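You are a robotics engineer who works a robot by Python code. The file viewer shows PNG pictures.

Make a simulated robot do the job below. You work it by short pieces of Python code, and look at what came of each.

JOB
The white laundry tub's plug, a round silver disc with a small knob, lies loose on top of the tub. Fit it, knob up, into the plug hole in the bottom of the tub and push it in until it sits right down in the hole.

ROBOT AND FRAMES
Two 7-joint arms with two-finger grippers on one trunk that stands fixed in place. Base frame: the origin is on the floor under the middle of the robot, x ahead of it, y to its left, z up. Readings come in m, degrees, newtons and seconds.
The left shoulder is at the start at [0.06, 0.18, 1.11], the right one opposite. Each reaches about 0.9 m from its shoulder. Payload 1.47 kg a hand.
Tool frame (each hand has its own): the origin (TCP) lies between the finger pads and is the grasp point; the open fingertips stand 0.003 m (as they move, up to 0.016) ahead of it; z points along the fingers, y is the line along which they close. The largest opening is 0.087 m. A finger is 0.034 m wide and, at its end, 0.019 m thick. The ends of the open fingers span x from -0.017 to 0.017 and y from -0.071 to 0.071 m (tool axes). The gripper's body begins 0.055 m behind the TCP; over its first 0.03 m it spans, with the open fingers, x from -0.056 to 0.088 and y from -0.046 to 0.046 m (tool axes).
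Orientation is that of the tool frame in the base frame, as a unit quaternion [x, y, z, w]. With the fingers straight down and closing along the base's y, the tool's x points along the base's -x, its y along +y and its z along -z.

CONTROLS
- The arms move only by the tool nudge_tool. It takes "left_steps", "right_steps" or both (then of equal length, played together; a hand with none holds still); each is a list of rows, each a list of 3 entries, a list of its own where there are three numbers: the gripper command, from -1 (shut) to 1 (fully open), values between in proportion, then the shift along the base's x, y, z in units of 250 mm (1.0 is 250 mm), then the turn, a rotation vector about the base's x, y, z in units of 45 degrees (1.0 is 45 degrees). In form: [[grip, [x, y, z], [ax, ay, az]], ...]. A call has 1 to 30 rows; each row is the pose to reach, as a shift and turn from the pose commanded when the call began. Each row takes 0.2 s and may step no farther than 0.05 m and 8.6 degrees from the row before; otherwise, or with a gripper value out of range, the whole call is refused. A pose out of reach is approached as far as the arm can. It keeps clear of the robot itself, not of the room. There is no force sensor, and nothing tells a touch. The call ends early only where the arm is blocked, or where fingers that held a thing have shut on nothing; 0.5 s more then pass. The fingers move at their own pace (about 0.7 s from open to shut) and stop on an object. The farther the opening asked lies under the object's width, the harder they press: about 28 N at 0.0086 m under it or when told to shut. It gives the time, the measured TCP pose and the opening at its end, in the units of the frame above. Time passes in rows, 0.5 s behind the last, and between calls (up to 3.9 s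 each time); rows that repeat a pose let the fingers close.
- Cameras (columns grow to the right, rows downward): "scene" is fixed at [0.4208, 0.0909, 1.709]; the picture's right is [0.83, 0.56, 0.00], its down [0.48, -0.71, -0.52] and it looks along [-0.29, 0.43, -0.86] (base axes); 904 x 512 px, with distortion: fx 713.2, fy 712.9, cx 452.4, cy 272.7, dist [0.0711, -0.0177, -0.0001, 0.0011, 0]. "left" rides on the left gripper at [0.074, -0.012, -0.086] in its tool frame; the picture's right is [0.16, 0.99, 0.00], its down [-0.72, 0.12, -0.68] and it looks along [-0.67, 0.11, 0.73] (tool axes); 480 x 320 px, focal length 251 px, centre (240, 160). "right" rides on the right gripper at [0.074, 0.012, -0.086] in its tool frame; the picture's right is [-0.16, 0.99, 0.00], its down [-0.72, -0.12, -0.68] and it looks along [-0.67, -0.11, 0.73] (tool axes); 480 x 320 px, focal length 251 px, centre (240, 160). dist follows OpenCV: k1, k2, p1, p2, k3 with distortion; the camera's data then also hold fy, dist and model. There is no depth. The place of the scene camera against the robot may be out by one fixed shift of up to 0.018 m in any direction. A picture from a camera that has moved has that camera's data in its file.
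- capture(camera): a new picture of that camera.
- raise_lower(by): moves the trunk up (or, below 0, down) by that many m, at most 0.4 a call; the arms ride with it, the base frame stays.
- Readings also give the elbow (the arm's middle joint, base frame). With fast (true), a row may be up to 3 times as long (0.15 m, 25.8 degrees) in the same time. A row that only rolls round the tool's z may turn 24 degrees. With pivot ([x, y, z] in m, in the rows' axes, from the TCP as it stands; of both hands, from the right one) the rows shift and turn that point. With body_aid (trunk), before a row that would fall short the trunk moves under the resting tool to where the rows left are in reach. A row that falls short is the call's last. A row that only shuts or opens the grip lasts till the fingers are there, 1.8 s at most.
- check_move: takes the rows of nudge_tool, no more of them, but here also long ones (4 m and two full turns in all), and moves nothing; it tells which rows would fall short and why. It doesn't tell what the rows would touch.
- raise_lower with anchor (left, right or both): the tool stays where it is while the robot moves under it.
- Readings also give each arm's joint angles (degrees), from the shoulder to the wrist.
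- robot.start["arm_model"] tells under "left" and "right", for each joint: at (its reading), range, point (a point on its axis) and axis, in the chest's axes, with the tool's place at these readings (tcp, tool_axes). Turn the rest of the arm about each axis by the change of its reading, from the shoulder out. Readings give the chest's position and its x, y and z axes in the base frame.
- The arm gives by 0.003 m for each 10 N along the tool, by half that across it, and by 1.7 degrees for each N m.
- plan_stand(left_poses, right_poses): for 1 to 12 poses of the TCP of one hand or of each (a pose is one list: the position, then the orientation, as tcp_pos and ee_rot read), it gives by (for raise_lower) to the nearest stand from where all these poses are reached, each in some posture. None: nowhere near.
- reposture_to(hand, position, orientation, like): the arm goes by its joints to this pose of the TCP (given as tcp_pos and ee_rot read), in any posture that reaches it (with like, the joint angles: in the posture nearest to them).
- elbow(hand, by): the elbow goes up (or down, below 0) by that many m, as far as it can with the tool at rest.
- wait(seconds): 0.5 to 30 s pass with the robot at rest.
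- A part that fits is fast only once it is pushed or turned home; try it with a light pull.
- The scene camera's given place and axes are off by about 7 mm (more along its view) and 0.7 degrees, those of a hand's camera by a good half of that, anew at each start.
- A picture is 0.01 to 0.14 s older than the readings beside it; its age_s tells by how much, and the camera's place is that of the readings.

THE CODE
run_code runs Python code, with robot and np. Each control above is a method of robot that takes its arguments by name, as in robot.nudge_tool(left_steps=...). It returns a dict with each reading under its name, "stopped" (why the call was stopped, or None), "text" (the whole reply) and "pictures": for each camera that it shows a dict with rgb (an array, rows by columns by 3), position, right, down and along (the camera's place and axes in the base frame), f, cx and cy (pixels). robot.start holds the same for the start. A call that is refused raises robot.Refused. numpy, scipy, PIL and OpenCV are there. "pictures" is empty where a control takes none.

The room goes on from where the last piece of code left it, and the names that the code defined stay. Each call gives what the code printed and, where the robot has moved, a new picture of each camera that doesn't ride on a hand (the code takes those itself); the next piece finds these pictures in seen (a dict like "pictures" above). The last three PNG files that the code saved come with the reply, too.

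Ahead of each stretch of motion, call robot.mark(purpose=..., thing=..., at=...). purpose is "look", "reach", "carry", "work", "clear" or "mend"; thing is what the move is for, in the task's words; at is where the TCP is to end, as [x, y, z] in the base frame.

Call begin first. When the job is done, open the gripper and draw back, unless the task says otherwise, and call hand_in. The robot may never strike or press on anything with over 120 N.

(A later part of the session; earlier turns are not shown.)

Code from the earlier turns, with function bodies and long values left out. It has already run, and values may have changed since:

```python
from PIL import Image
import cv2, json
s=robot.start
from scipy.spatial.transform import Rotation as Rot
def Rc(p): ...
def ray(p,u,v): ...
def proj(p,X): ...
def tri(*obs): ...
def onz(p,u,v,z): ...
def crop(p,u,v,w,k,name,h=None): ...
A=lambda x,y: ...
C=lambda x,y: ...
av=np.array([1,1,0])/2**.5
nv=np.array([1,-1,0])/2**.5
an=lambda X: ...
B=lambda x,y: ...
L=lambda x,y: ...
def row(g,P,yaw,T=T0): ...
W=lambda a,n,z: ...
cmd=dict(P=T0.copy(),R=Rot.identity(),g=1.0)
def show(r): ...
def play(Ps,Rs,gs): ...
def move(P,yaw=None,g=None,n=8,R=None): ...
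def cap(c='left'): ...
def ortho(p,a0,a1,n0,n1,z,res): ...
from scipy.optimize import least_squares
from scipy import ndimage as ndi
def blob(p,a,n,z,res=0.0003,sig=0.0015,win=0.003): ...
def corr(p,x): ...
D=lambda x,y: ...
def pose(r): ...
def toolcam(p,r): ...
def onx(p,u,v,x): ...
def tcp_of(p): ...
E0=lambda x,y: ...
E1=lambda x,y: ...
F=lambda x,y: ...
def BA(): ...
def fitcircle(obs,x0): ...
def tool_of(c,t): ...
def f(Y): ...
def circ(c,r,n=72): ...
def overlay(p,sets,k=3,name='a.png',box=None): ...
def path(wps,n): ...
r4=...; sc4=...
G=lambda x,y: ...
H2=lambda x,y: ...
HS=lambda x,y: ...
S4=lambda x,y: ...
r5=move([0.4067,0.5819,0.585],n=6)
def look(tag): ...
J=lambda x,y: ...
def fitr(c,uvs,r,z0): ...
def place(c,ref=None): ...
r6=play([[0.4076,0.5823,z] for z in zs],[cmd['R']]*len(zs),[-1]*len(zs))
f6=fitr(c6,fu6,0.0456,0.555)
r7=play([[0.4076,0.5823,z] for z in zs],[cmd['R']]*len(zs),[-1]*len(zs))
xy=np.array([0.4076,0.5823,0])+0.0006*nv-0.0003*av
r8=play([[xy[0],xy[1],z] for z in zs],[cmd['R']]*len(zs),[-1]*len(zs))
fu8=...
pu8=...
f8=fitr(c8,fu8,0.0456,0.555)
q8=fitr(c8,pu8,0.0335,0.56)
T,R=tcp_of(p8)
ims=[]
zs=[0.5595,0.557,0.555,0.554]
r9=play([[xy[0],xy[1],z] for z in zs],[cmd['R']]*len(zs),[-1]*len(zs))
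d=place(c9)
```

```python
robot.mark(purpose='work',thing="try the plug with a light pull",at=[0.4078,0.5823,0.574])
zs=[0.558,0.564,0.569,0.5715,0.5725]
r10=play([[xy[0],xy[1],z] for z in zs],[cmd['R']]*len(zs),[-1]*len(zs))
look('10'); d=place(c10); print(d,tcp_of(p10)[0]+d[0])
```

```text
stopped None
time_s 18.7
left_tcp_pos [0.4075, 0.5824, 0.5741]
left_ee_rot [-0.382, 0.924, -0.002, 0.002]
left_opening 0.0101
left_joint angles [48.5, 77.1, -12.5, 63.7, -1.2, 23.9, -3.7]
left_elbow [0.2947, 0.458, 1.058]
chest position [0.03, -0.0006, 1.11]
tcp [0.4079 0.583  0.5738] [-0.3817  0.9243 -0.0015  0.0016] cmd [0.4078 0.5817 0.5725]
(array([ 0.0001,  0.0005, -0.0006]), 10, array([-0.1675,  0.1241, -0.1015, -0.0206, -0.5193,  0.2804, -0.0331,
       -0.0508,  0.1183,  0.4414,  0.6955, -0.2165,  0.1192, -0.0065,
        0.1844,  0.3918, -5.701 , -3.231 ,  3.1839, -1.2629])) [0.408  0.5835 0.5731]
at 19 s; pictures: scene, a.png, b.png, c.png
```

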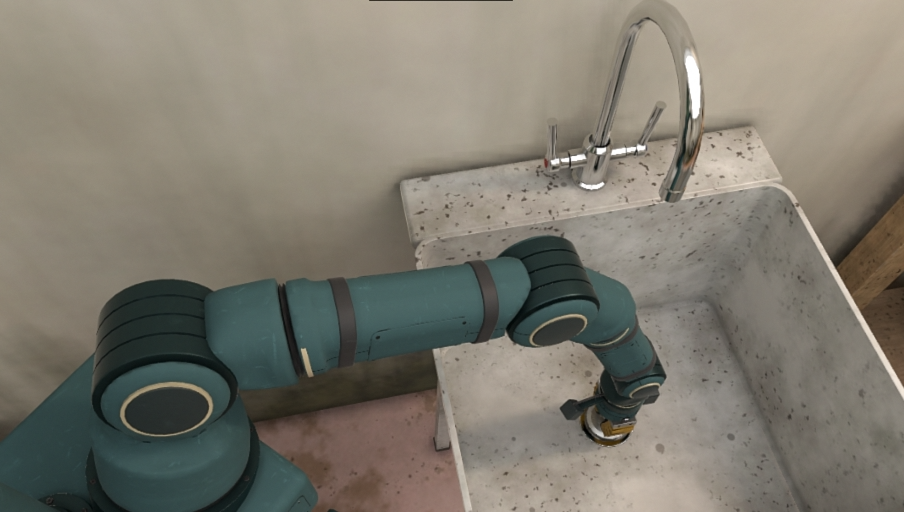

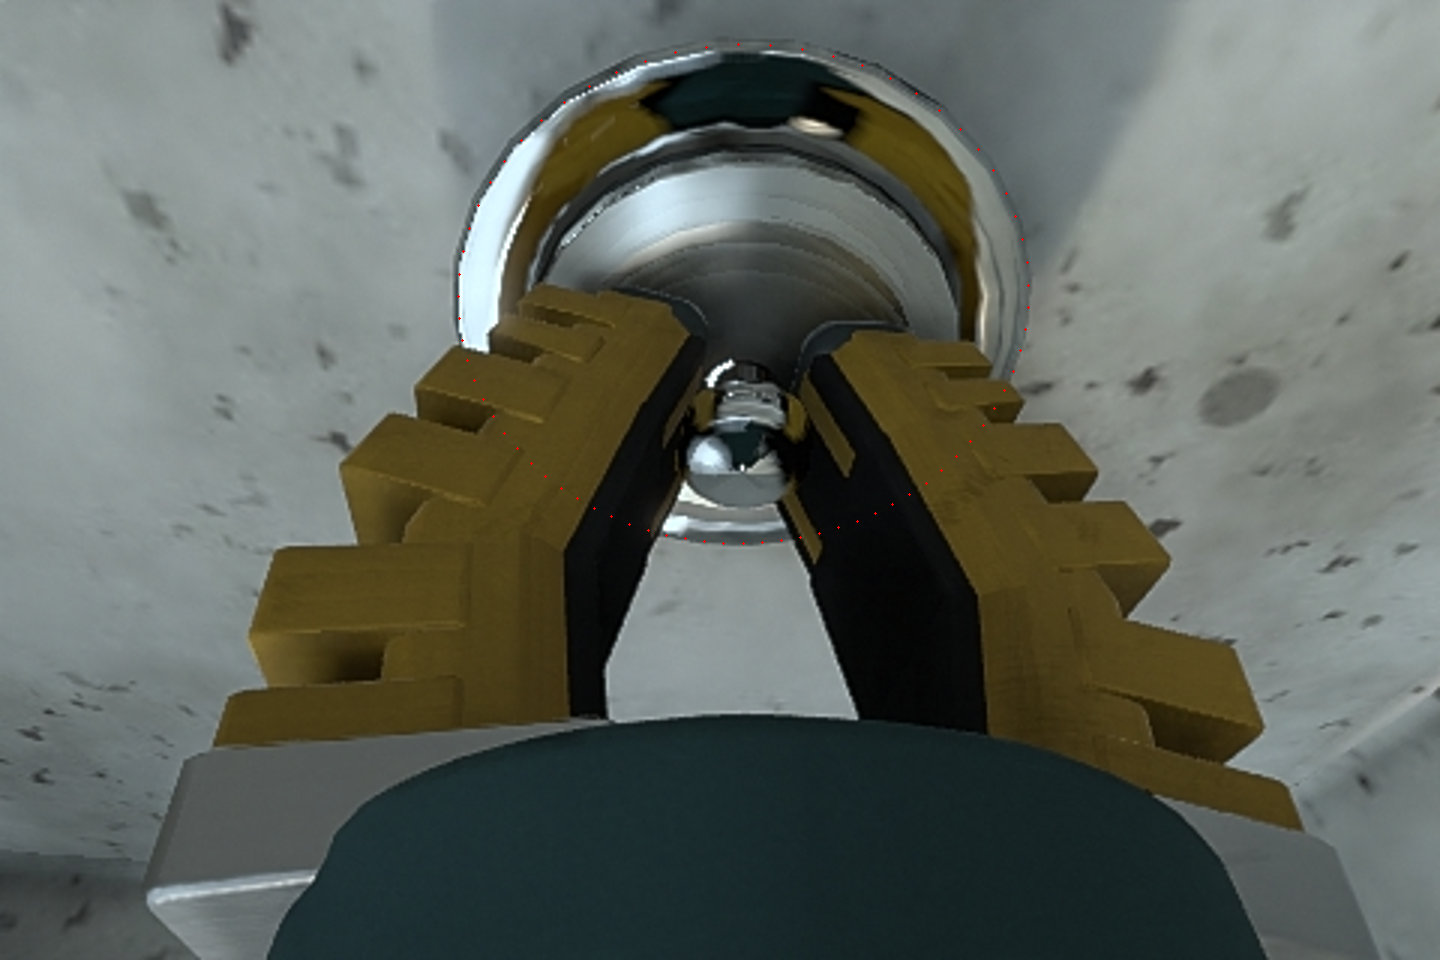

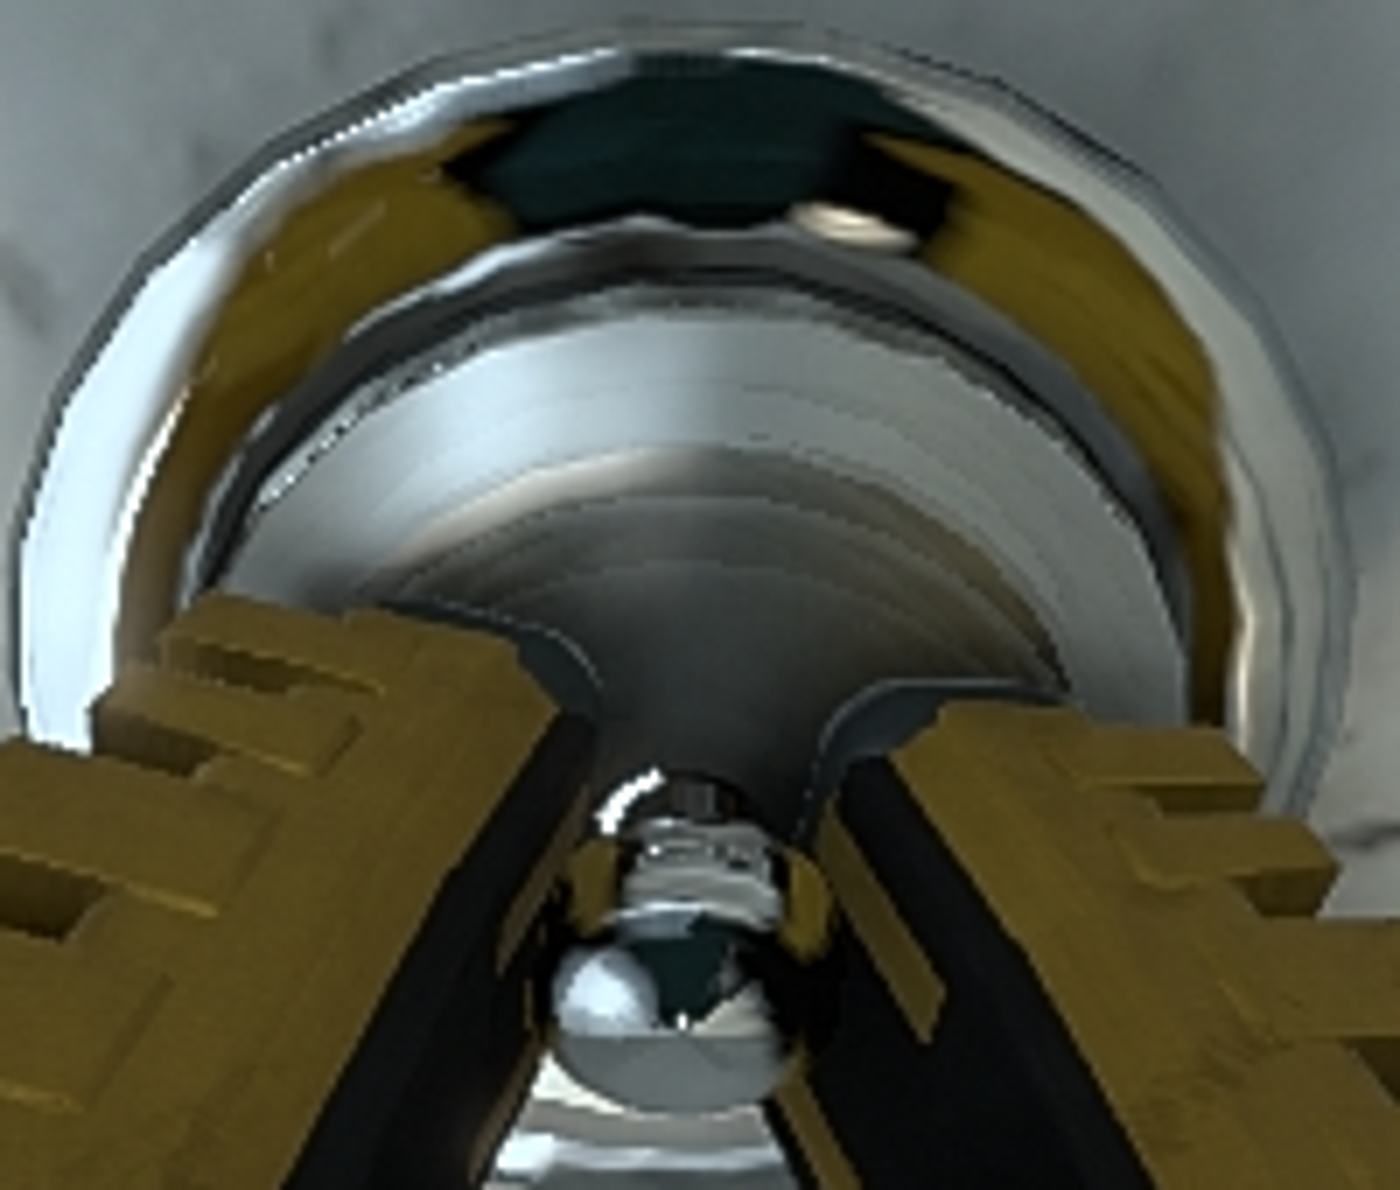

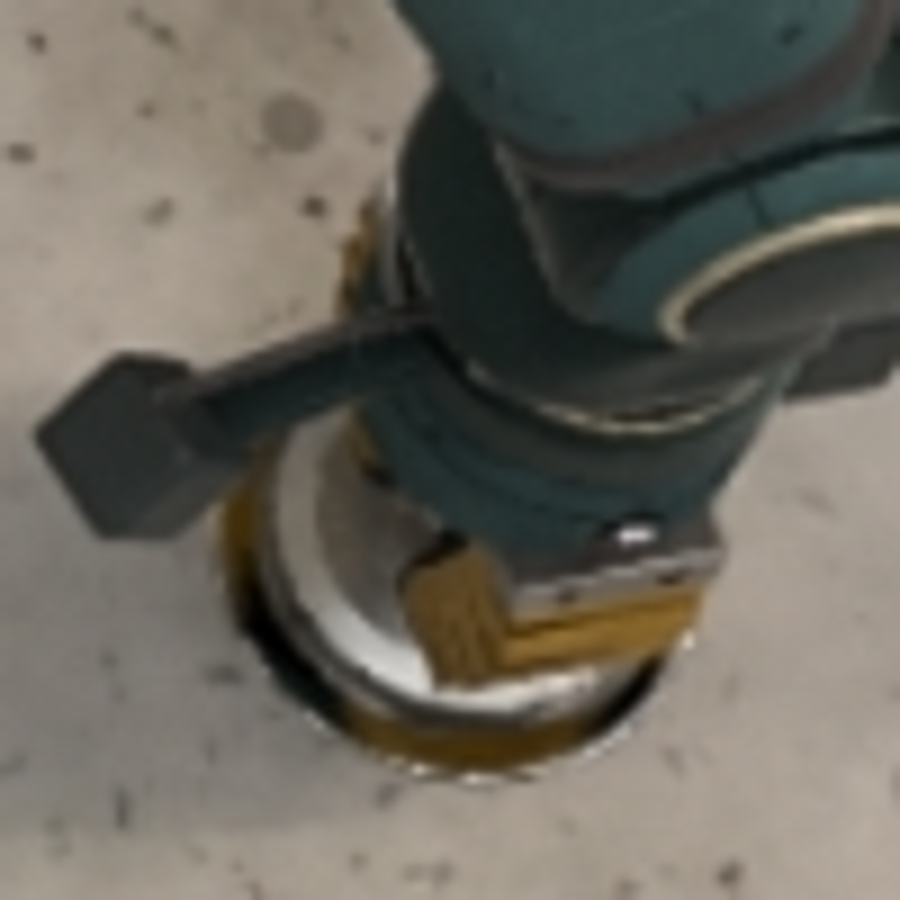

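```python
def gray(p): return ndi.gaussian_filter(p['rgb'].astype(float).mean(2),0.8)
def samp(g,uv): return ndi.map_coordinates(g,[uv[:,1]-0.5,uv[:,0]-0.5],order=3,mode='nearest')
def align(cref,c,X,hp=False):
    g0=gray(cref);g1=gray(c)
    if hp: g0=np.log(g0+5);g1=np.log(g1+5);g0=g0-ndi.gaussian_filter(g0,5);g1=g1-ndi.gaussian_filter(g1,5)
    a=samp(g0,proj(cref,X)); a=(a-a.mean())/a.std()
    def f(d):
        b=samp(g1,proj(c,X+d/1000)); return (b-b.mean())/b.std()-a
    best=None
    for z0 in (-2,0,2,4):
        so=least_squares(f,[0.01,0.01,z0+0.01],diff_step=None,loss='soft_l1',f_scale=0.3)
        if best is None or so.cost<best.cost: best=so
    return best.x,best.fun.std()
# floor patch and plug surface as seen in the pressed picture
uu,vv=np.meshgrid(np.r_[20:135:1.5,400:470:1.5],np.arange(8,125,1.5)); Xf=np.array([onz(c9,u,v,0.5554) for u,v in zip(uu.ravel(),vv.ravel())])
pu9=[J(*q) for q in [(213,590),(275,512),(390,413),(540,345),(700,320),(850,336),(1000,405),(1110,517),(1188,660),(1193,722),(650,1157)]]
q9=fitr(c9,pu9,0.0335,0.56)[0]; print(q9)
Xp=[]
for r_ in np.arange(0.018,0.0337,0.0004):
    for th in np.radians(np.arange(-62,62,1.5)):
        X=q9+r_*(-av*np.cos(th)+nv*np.sin(th))+[0,0,np.interp(r_,[0,0.027,0.0335],[0.006,0.0035,0])]
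        u,v=proj(c9,X)[0]
        if v<92+ (u-200)*0.14: Xp.append(X)
Xp=np.array(Xp)
for nm,c in [('6',c6),('7',c7),('8',c8),('10',c10)]:
    df=align(c9,c,Xf,True); dp=align(c9,c,Xp); print(nm,df,dp,'plug rel floor (a,n,z) mm',an(dp[0]-df[0]))
Image.fromarray(np.hstack([np.array(crop(q,606,420,32,10,'b.png')) for q in (sc8,sc9,sc10)])).save('b.png')
```

```text
[0.4081 0.5821 0.5589]
6 (array([-1.5798,  0.6394, -1.2957]), np.float64(0.14898444332731886)) (array([-1.011 , -0.0275, -0.0929]), np.float64(0.1522391778162568)) plug rel floor (a,n,z) mm [-0.0694  0.8738  1.2028]
7 (array([-0.2351,  1.6883, -0.4831]), np.float64(0.192462201949286)) (array([-1.5517,  1.1616,  4.7891]), np.float64(0.19183562985130456)) plug rel floor (a,n,z) mm [-1.3034 -0.5585  5.2722]
8 (array([ 0.0091,  0.0744, -1.9518]), np.float64(0.1247149900273343)) (array([-0.3505, -0.3892, -1.4082]), np.float64(0.07596436118753526)) plug rel floor (a,n,z) mm [-0.5821  0.0735  0.5437]
10 (array([-0.6692,  0.8625, -0.2425]), np.float64(0.1598631414069283)) (array([-0.6478,  1.3471,  0.5246]), np.float64(0.10332498176345485)) plug rel floor (a,n,z) mm [ 0.3579 -0.3275  0.767 ]
at 19 s; pictures: b.png
```

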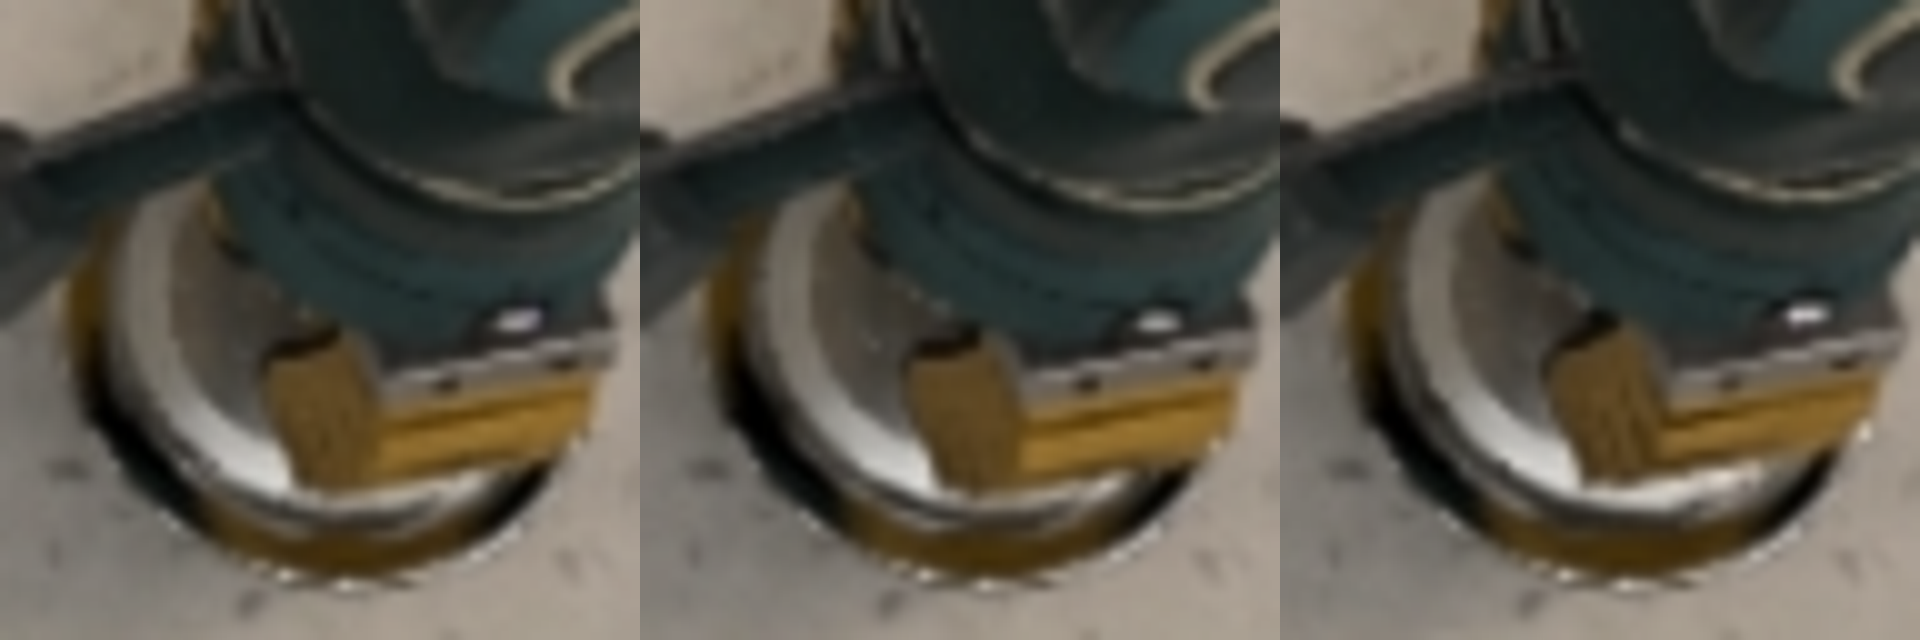

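```python
m=np.zeros((512,904),np.uint8)
cv2.fillPoly(m,[np.array([[2,435],[70,370],[76,400],[76,508],[2,508]]),np.array([[270,440],[325,485],[325,508],[265,508]])],1)
vv,uu=np.nonzero(m); UV=np.c_[uu,vv]+0.5
def hpf(p):
    g=np.log(gray(p)+5); return g-ndi.gaussian_filter(g,4)
def shift(pa,pb):
    a=samp(hpf(pa),UV); gb=hpf(pb)
    so=least_squares(lambda d:samp(gb,UV+d[:2])*d[2]-a,[0.01,0.01,1]); return so.x[:2],round(so.fun.std()/a.std(),2)
sc10b=cap('scene')
for nm,q in [('4',sc4),('5',sc5),('6',sc6),('8',sc8),('9',sc9),('10',sc10),('10b',sc10b)]: print(nm,shift(sc7,q))
am=s['arm_model']['left']
def fk(q):
    T=np.array(am['tcp']);
    for i in range(6,-1,-1):
        R=Rot.from_rotvec(np.radians(q[i]-am['at'][i])*np.array(am['axis'][i])); p=np.array(am['point'][i]); T=p+R.apply(T-p)
    return T
for r in (r4,r5,r6,r7,r8,r9,r10): print(r['chest position'],r['chest axes'][2],r['right_tcp_pos'],fk(r['left_joint angles']),r['left_tcp_pos'])
```

```text
4 (array([-0.0754, -0.0399]), np.float64(0.23))
5 (array([ 0.0196, -0.0666]), np.float64(0.25))
6 (array([-1.0951,  0.2896]), np.float64(0.33))
8 (array([-1.5791,  0.3952]), np.float64(0.37))
9 (array([-2.4225,  0.7092]), np.float64(0.4))
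10 (array([ 0.0105, -0.0289]), np.float64(0.25))
10b (array([ 0.0042, -0.0291]), np.float64(0.25))
[0.0304, 0.0004, 1.1104] [0.0, 0.0, 1.0] [0.5464, 0.0716, 1.1481] [ 0.3795  0.582  -0.4913] [0.4093, 0.582, 0.6187]
[0.0304, 0.0005, 1.1104] [0.0, 0.0001, 1.0] [0.5464, 0.0718, 1.148] [ 0.3769  0.5818 -0.5233] [0.4078, 0.582, 0.5867]
[0.0295, -0.0012, 1.1107] [-0.0007, -0.0012, 1.0] [0.5453, 0.0697, 1.1477] [ 0.3788  0.5834 -0.5341] [0.4093, 0.5831, 0.5766]
[0.029, -0.0004, 1.1105] [0.0, 0.0, 1.0] [0.5463, 0.0707, 1.1477] [ 0.3765  0.5825 -0.5279] [0.4068, 0.5842, 0.5827]
[0.0271, -0.0021, 1.1096] [-0.0013, -0.0017, 1.0] [0.5454, 0.0686, 1.1491] [ 0.3788  0.583  -0.5403] [0.4076, 0.5833, 0.5721]
[0.0277, -0.0013, 1.1112] [-0.0017, -0.0025, 1.0] [0.5453, 0.0681, 1.1483] [ 0.3792  0.5842 -0.5418] [0.4086, 0.5841, 0.5704]
[0.03, -0.0006, 1.11] [0.0, 0.0, 1.0] [0.5459, 0.0694, 1.1485] [ 0.3778  0.5838 -0.5365] [0.4075, 0.5824, 0.5741]
at 19 s; pictures: none, as the robot has not moved
```

```python
robot.mark(purpose='work',thing="try the plug with a light pull",at=[0.4078,0.5823,0.575])
zs=[0.5732,0.5738]
r11=play([[xy[0],xy[1],z] for z in zs],[cmd['R']]*len(zs),[-1]*len(zs))
look('11')
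def state(c,sc,r):
    df=align(c9,c,Xf,True); dp=align(c9,c,Xp)
    print('plug rel pressed (a,n,z) mm',an(dp[0]-df[0]),'hand rel pressed mm',an((tcp_of(c)[0]-tcp_of(c9)[0])*1000-df[0]),'pull N',shift(sc7,sc)[0][0]/0.05,r['chest axes'][2])
state(c10,sc10,r10); state(c11,sc11,r11)
```

```text
stopped None
time_s 19.4
left_tcp_pos [0.4078, 0.5835, 0.5738]
left_ee_rot [-0.382, 0.924, -0.002, 0.002]
left_opening 0.0096
left_joint angles [48.4, 76.9, -12.5, 64.0, -1.2, 23.8, -3.7]
left_elbow [0.2944, 0.456, 1.0576]
chest position [0.03, -0.0006, 1.1101]
tcp [0.408  0.5829 0.5764] [-0.382   0.9241 -0.0011  0.0019] cmd [0.4078 0.5817 0.5738]
plug rel pressed (a,n,z) mm [ 0.3579 -0.3275  0.767 ] hand rel pressed mm [ 0.2523 -0.1875  2.6738] pull N 0.20994194737346414 [0.0, 0.0, 1.0]
plug rel pressed (a,n,z) mm [ 0.1718 -0.2919  2.2185] hand rel pressed mm [ 0.0887 -0.0985  4.1617] pull N -0.39712934366931213 [0.0, 0.0, 1.0]
at 19 s; pictures: scene, a.png, b.png, c.png
```

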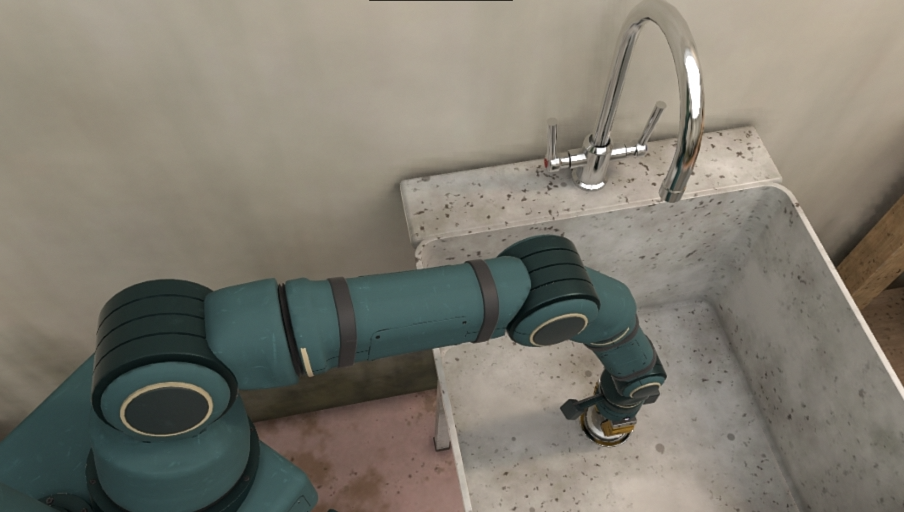

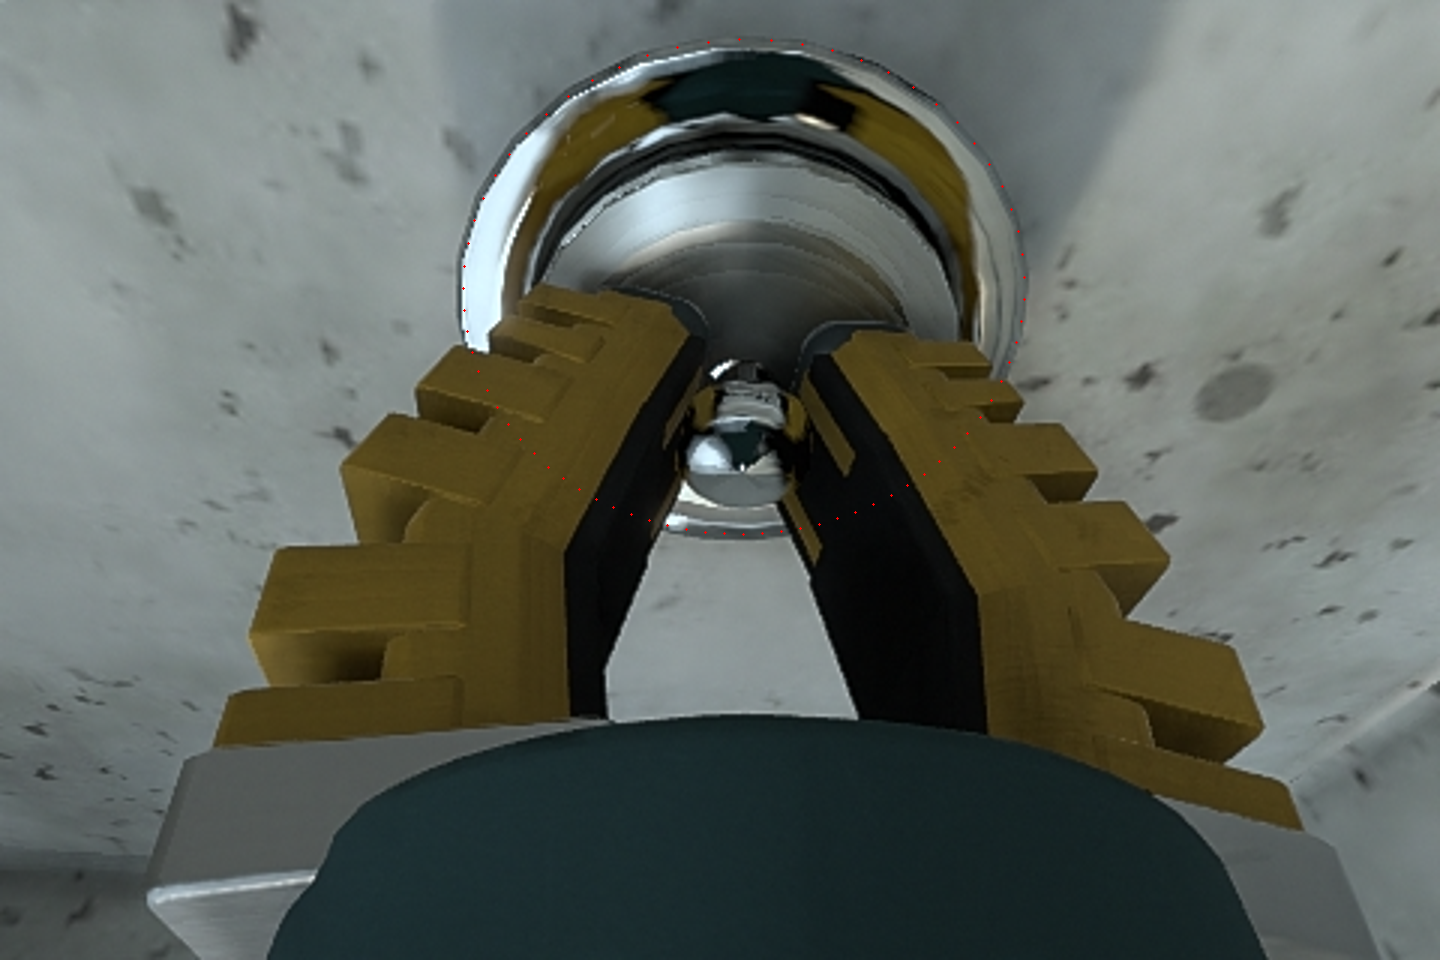

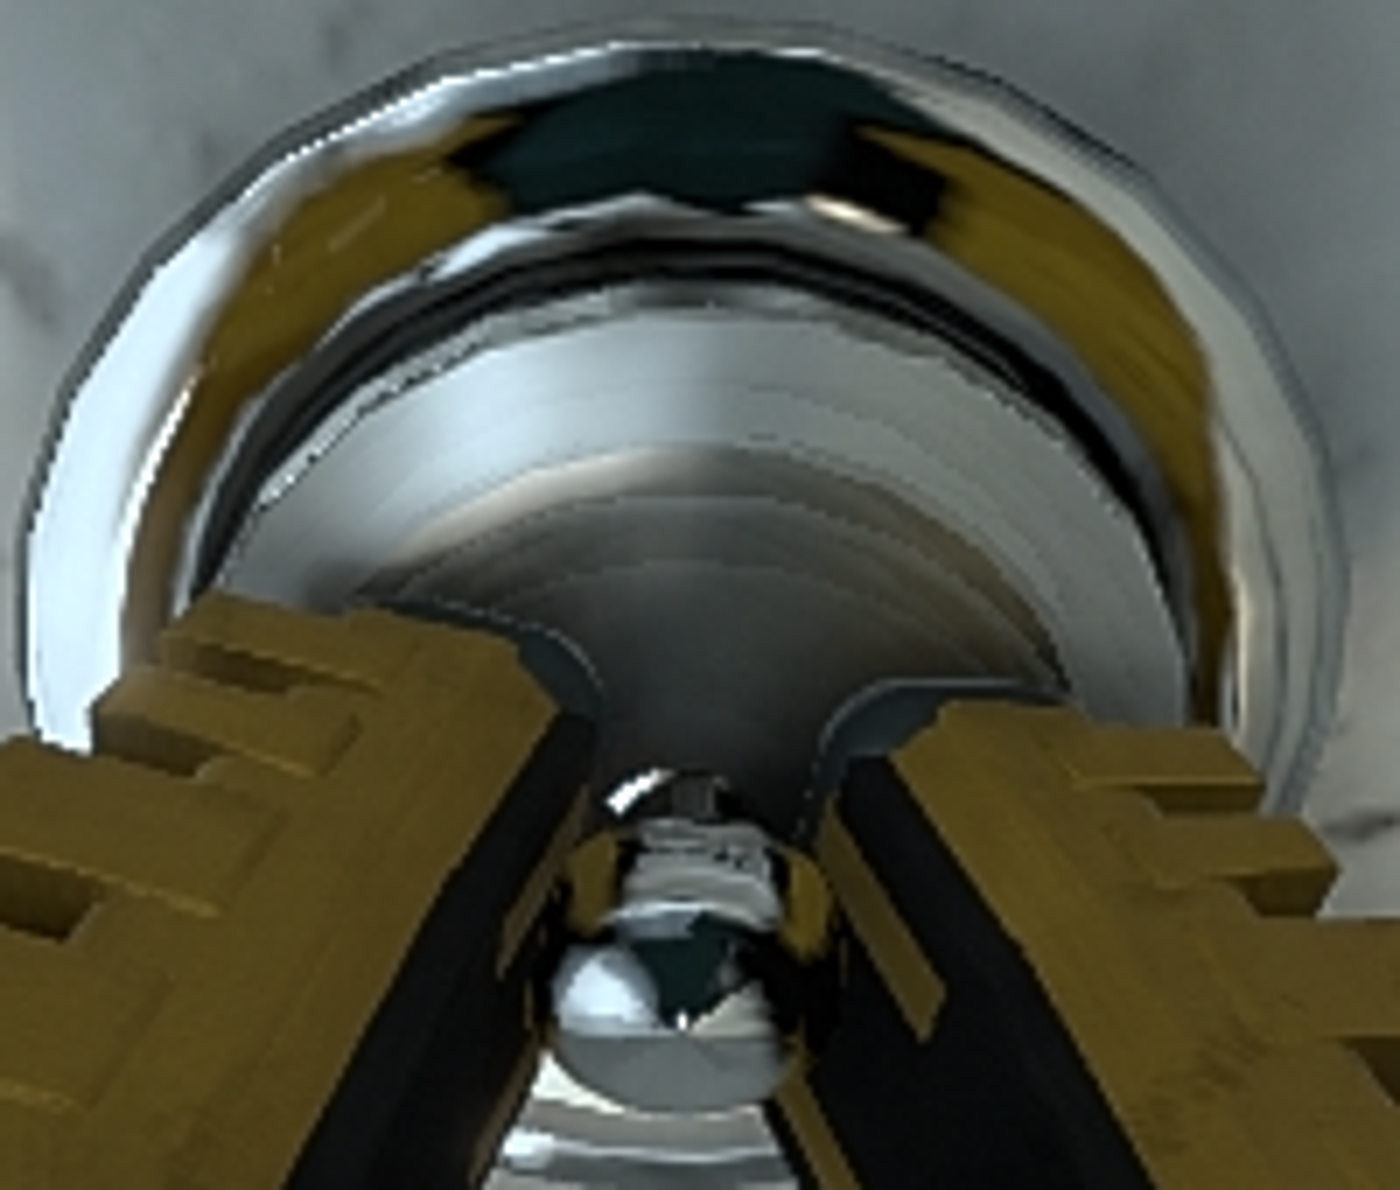

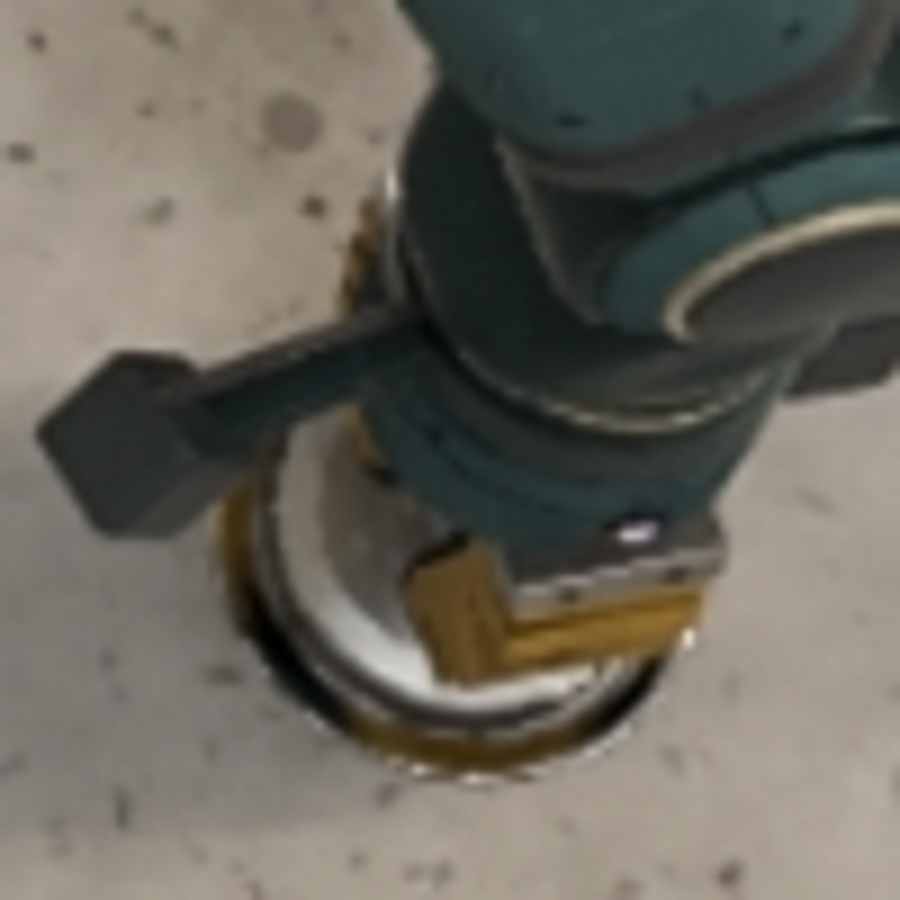

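```python
robot.mark(purpose='work',thing="lift the plug clear and centre it in the plug hole",at=[0.4078,0.5818,0.577])
xy=xy-0.0013*av+0.0009*nv
zs=[0.579,0.592,0.608,0.618,0.618,0.608,0.594,0.583,0.5775,0.576]
r12=play([[xy[0],xy[1],z] for z in zs],[cmd['R']]*len(zs),[-1]*len(zs))
look('12'); state(c12,sc12,r12)
```

```text
stopped None
time_s 21.7
left_tcp_pos [0.4082, 0.5812, 0.5774]
left_ee_rot [-0.382, 0.924, -0.002, 0.002]
left_opening 0.0096
left_joint angles [48.2, 76.3, -12.6, 65.1, -1.2, 23.3, -3.7]
left_elbow [0.2933, 0.4517, 1.0626]
chest position [0.03, -0.0006, 1.1101]
tcp [0.4077 0.5818 0.5794] [-0.3821  0.9241 -0.0005  0.0018] cmd [0.4075 0.5801 0.576 ]
plug rel pressed (a,n,z) mm [-1.769   0.3446  4.3985] hand rel pressed mm [-1.8065  0.5383  6.337 ] pull N -0.16728857942664938 [0.0, 0.0, 1.0]
at 22 s; pictures: scene, a.png, b.png, c.png
```

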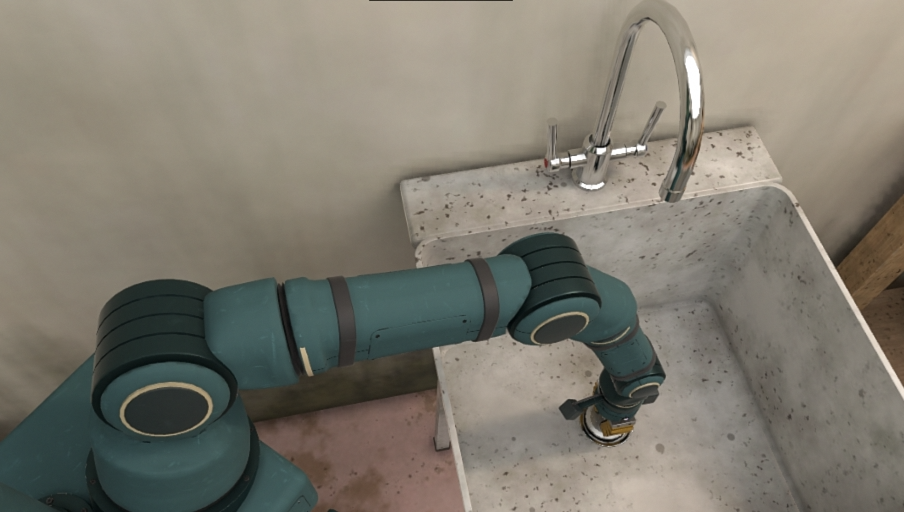

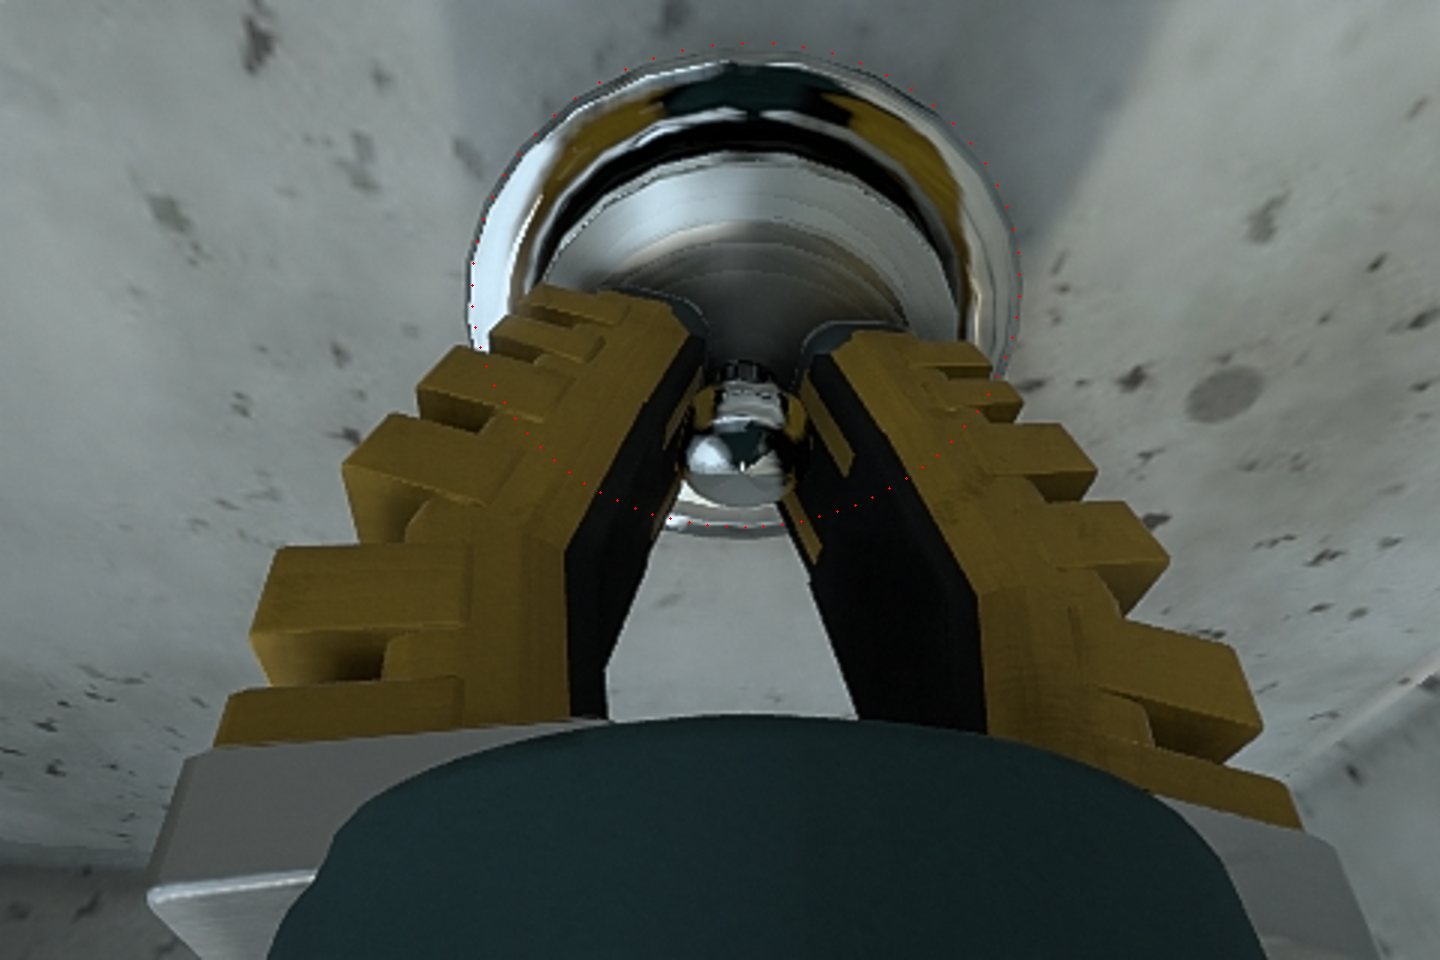

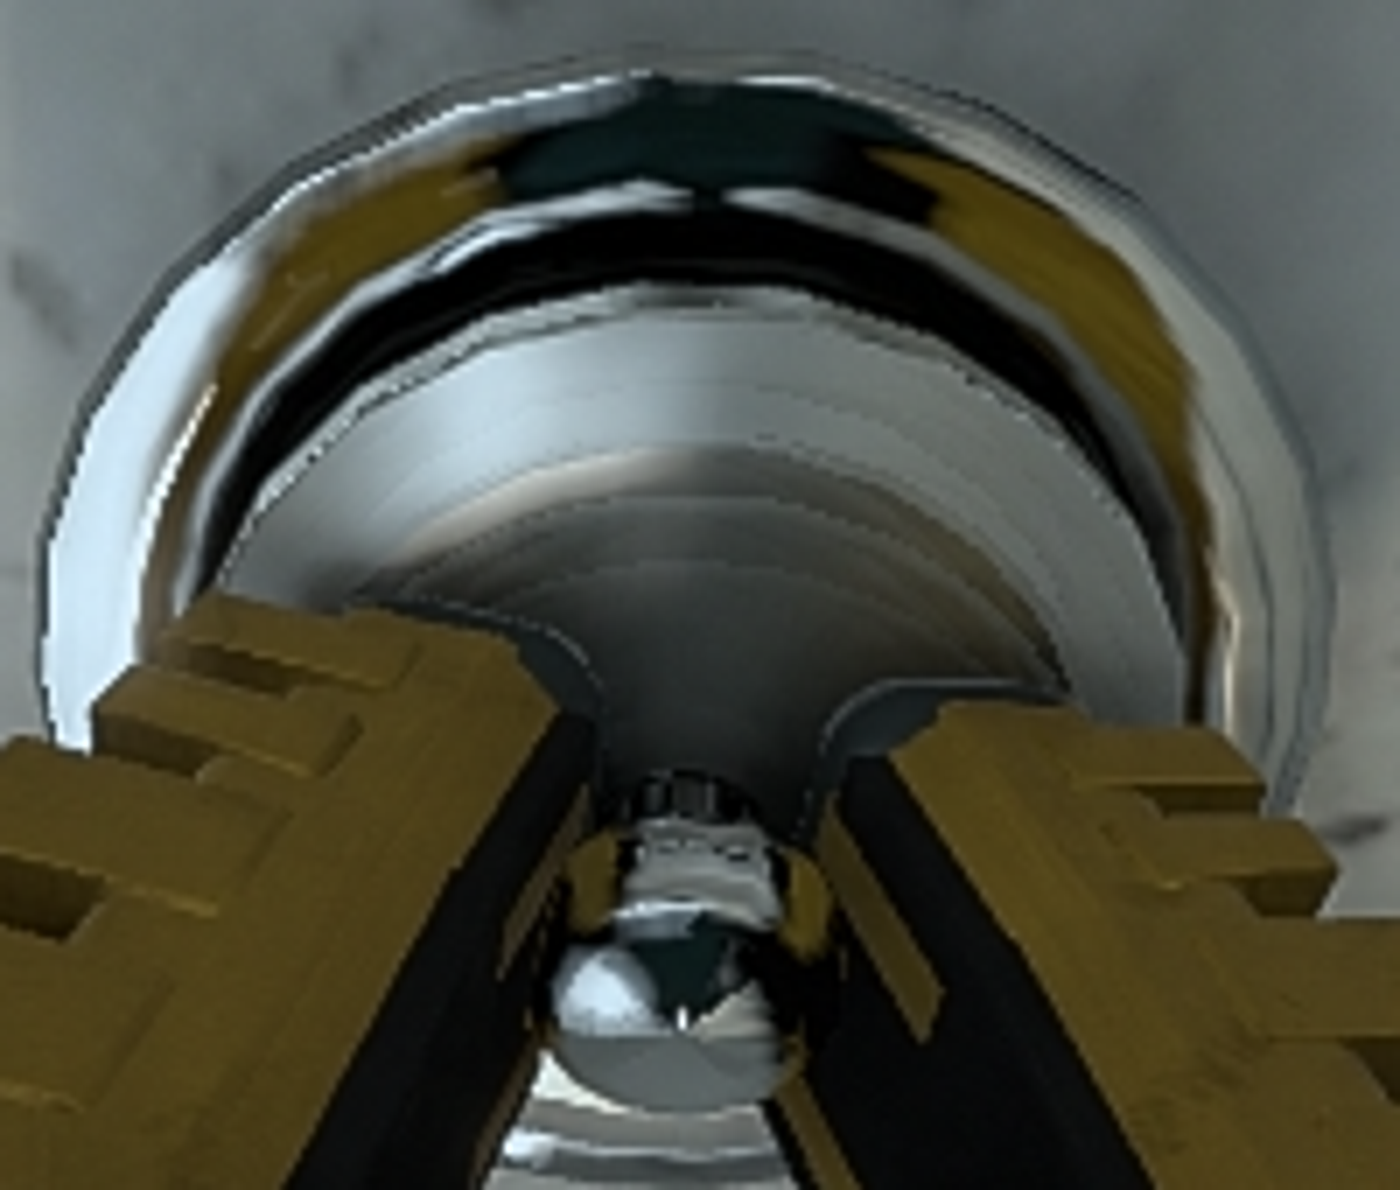

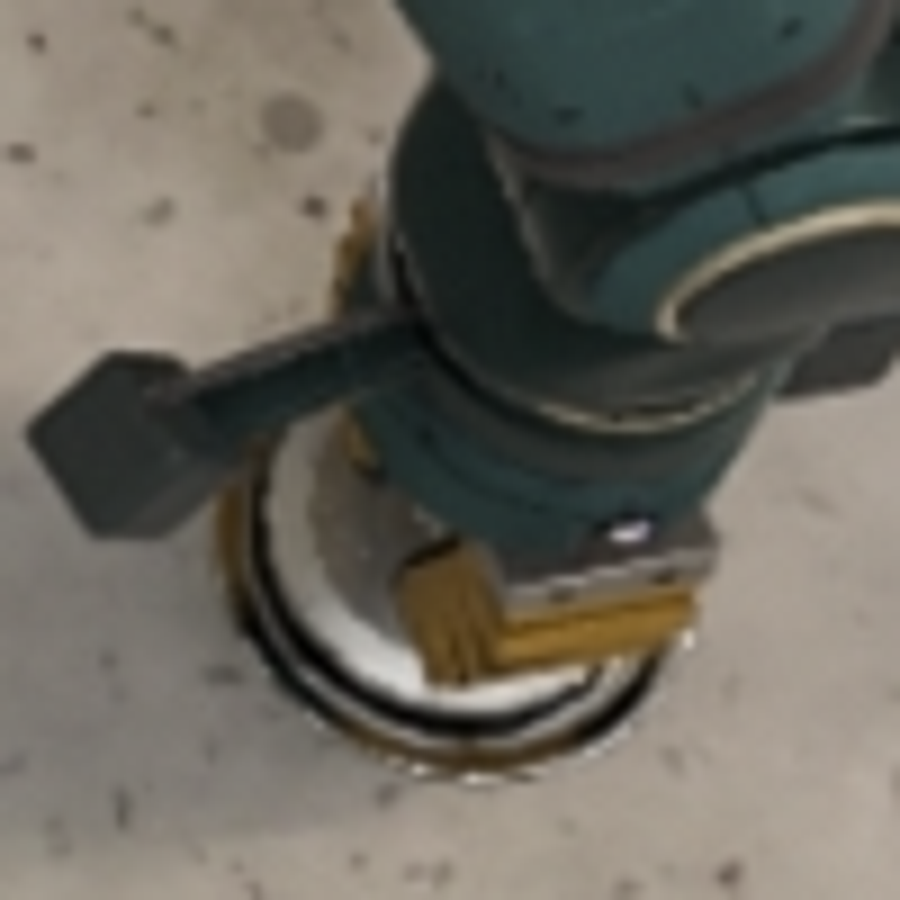

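```python
robot.mark(purpose='work',thing="press the plug home",at=[0.4078,0.5823,0.570])
xy=xy+0.0003*av+0.0006*nv
zs=[0.5745,0.5725,0.570,0.5665,0.562,0.558,0.5555,0.5545]
r13=play([[xy[0],xy[1],z] for z in zs],[cmd['R']]*len(zs),[-1]*len(zs))
look('13'); state(c13,sc13,r13)
```

```text
stopped None
time_s 23.5
left_tcp_pos [0.4072, 0.58, 0.57]
left_ee_rot [-0.382, 0.924, 0.0, 0.002]
left_opening 0.0127
left_joint angles [48.4, 78.0, -12.6, 62.7, -1.2, 24.0, -3.6]
left_elbow [0.2934, 0.4534, 1.0525]
chest position [0.028, -0.0027, 1.11]
tcp [0.4086 0.5804 0.5713] [-0.3811  0.9245  0.0002  0.0026] cmd [0.4082 0.5799 0.5545]
plug rel pressed (a,n,z) mm [-1.6158  1.49    0.1063] hand rel pressed mm [-1.6433  1.471   0.0883] pull N -49.66560400184349 [-0.002, -0.0026, 1.0]
at 24 s; pictures: scene, a.png, b.png, c.png
```

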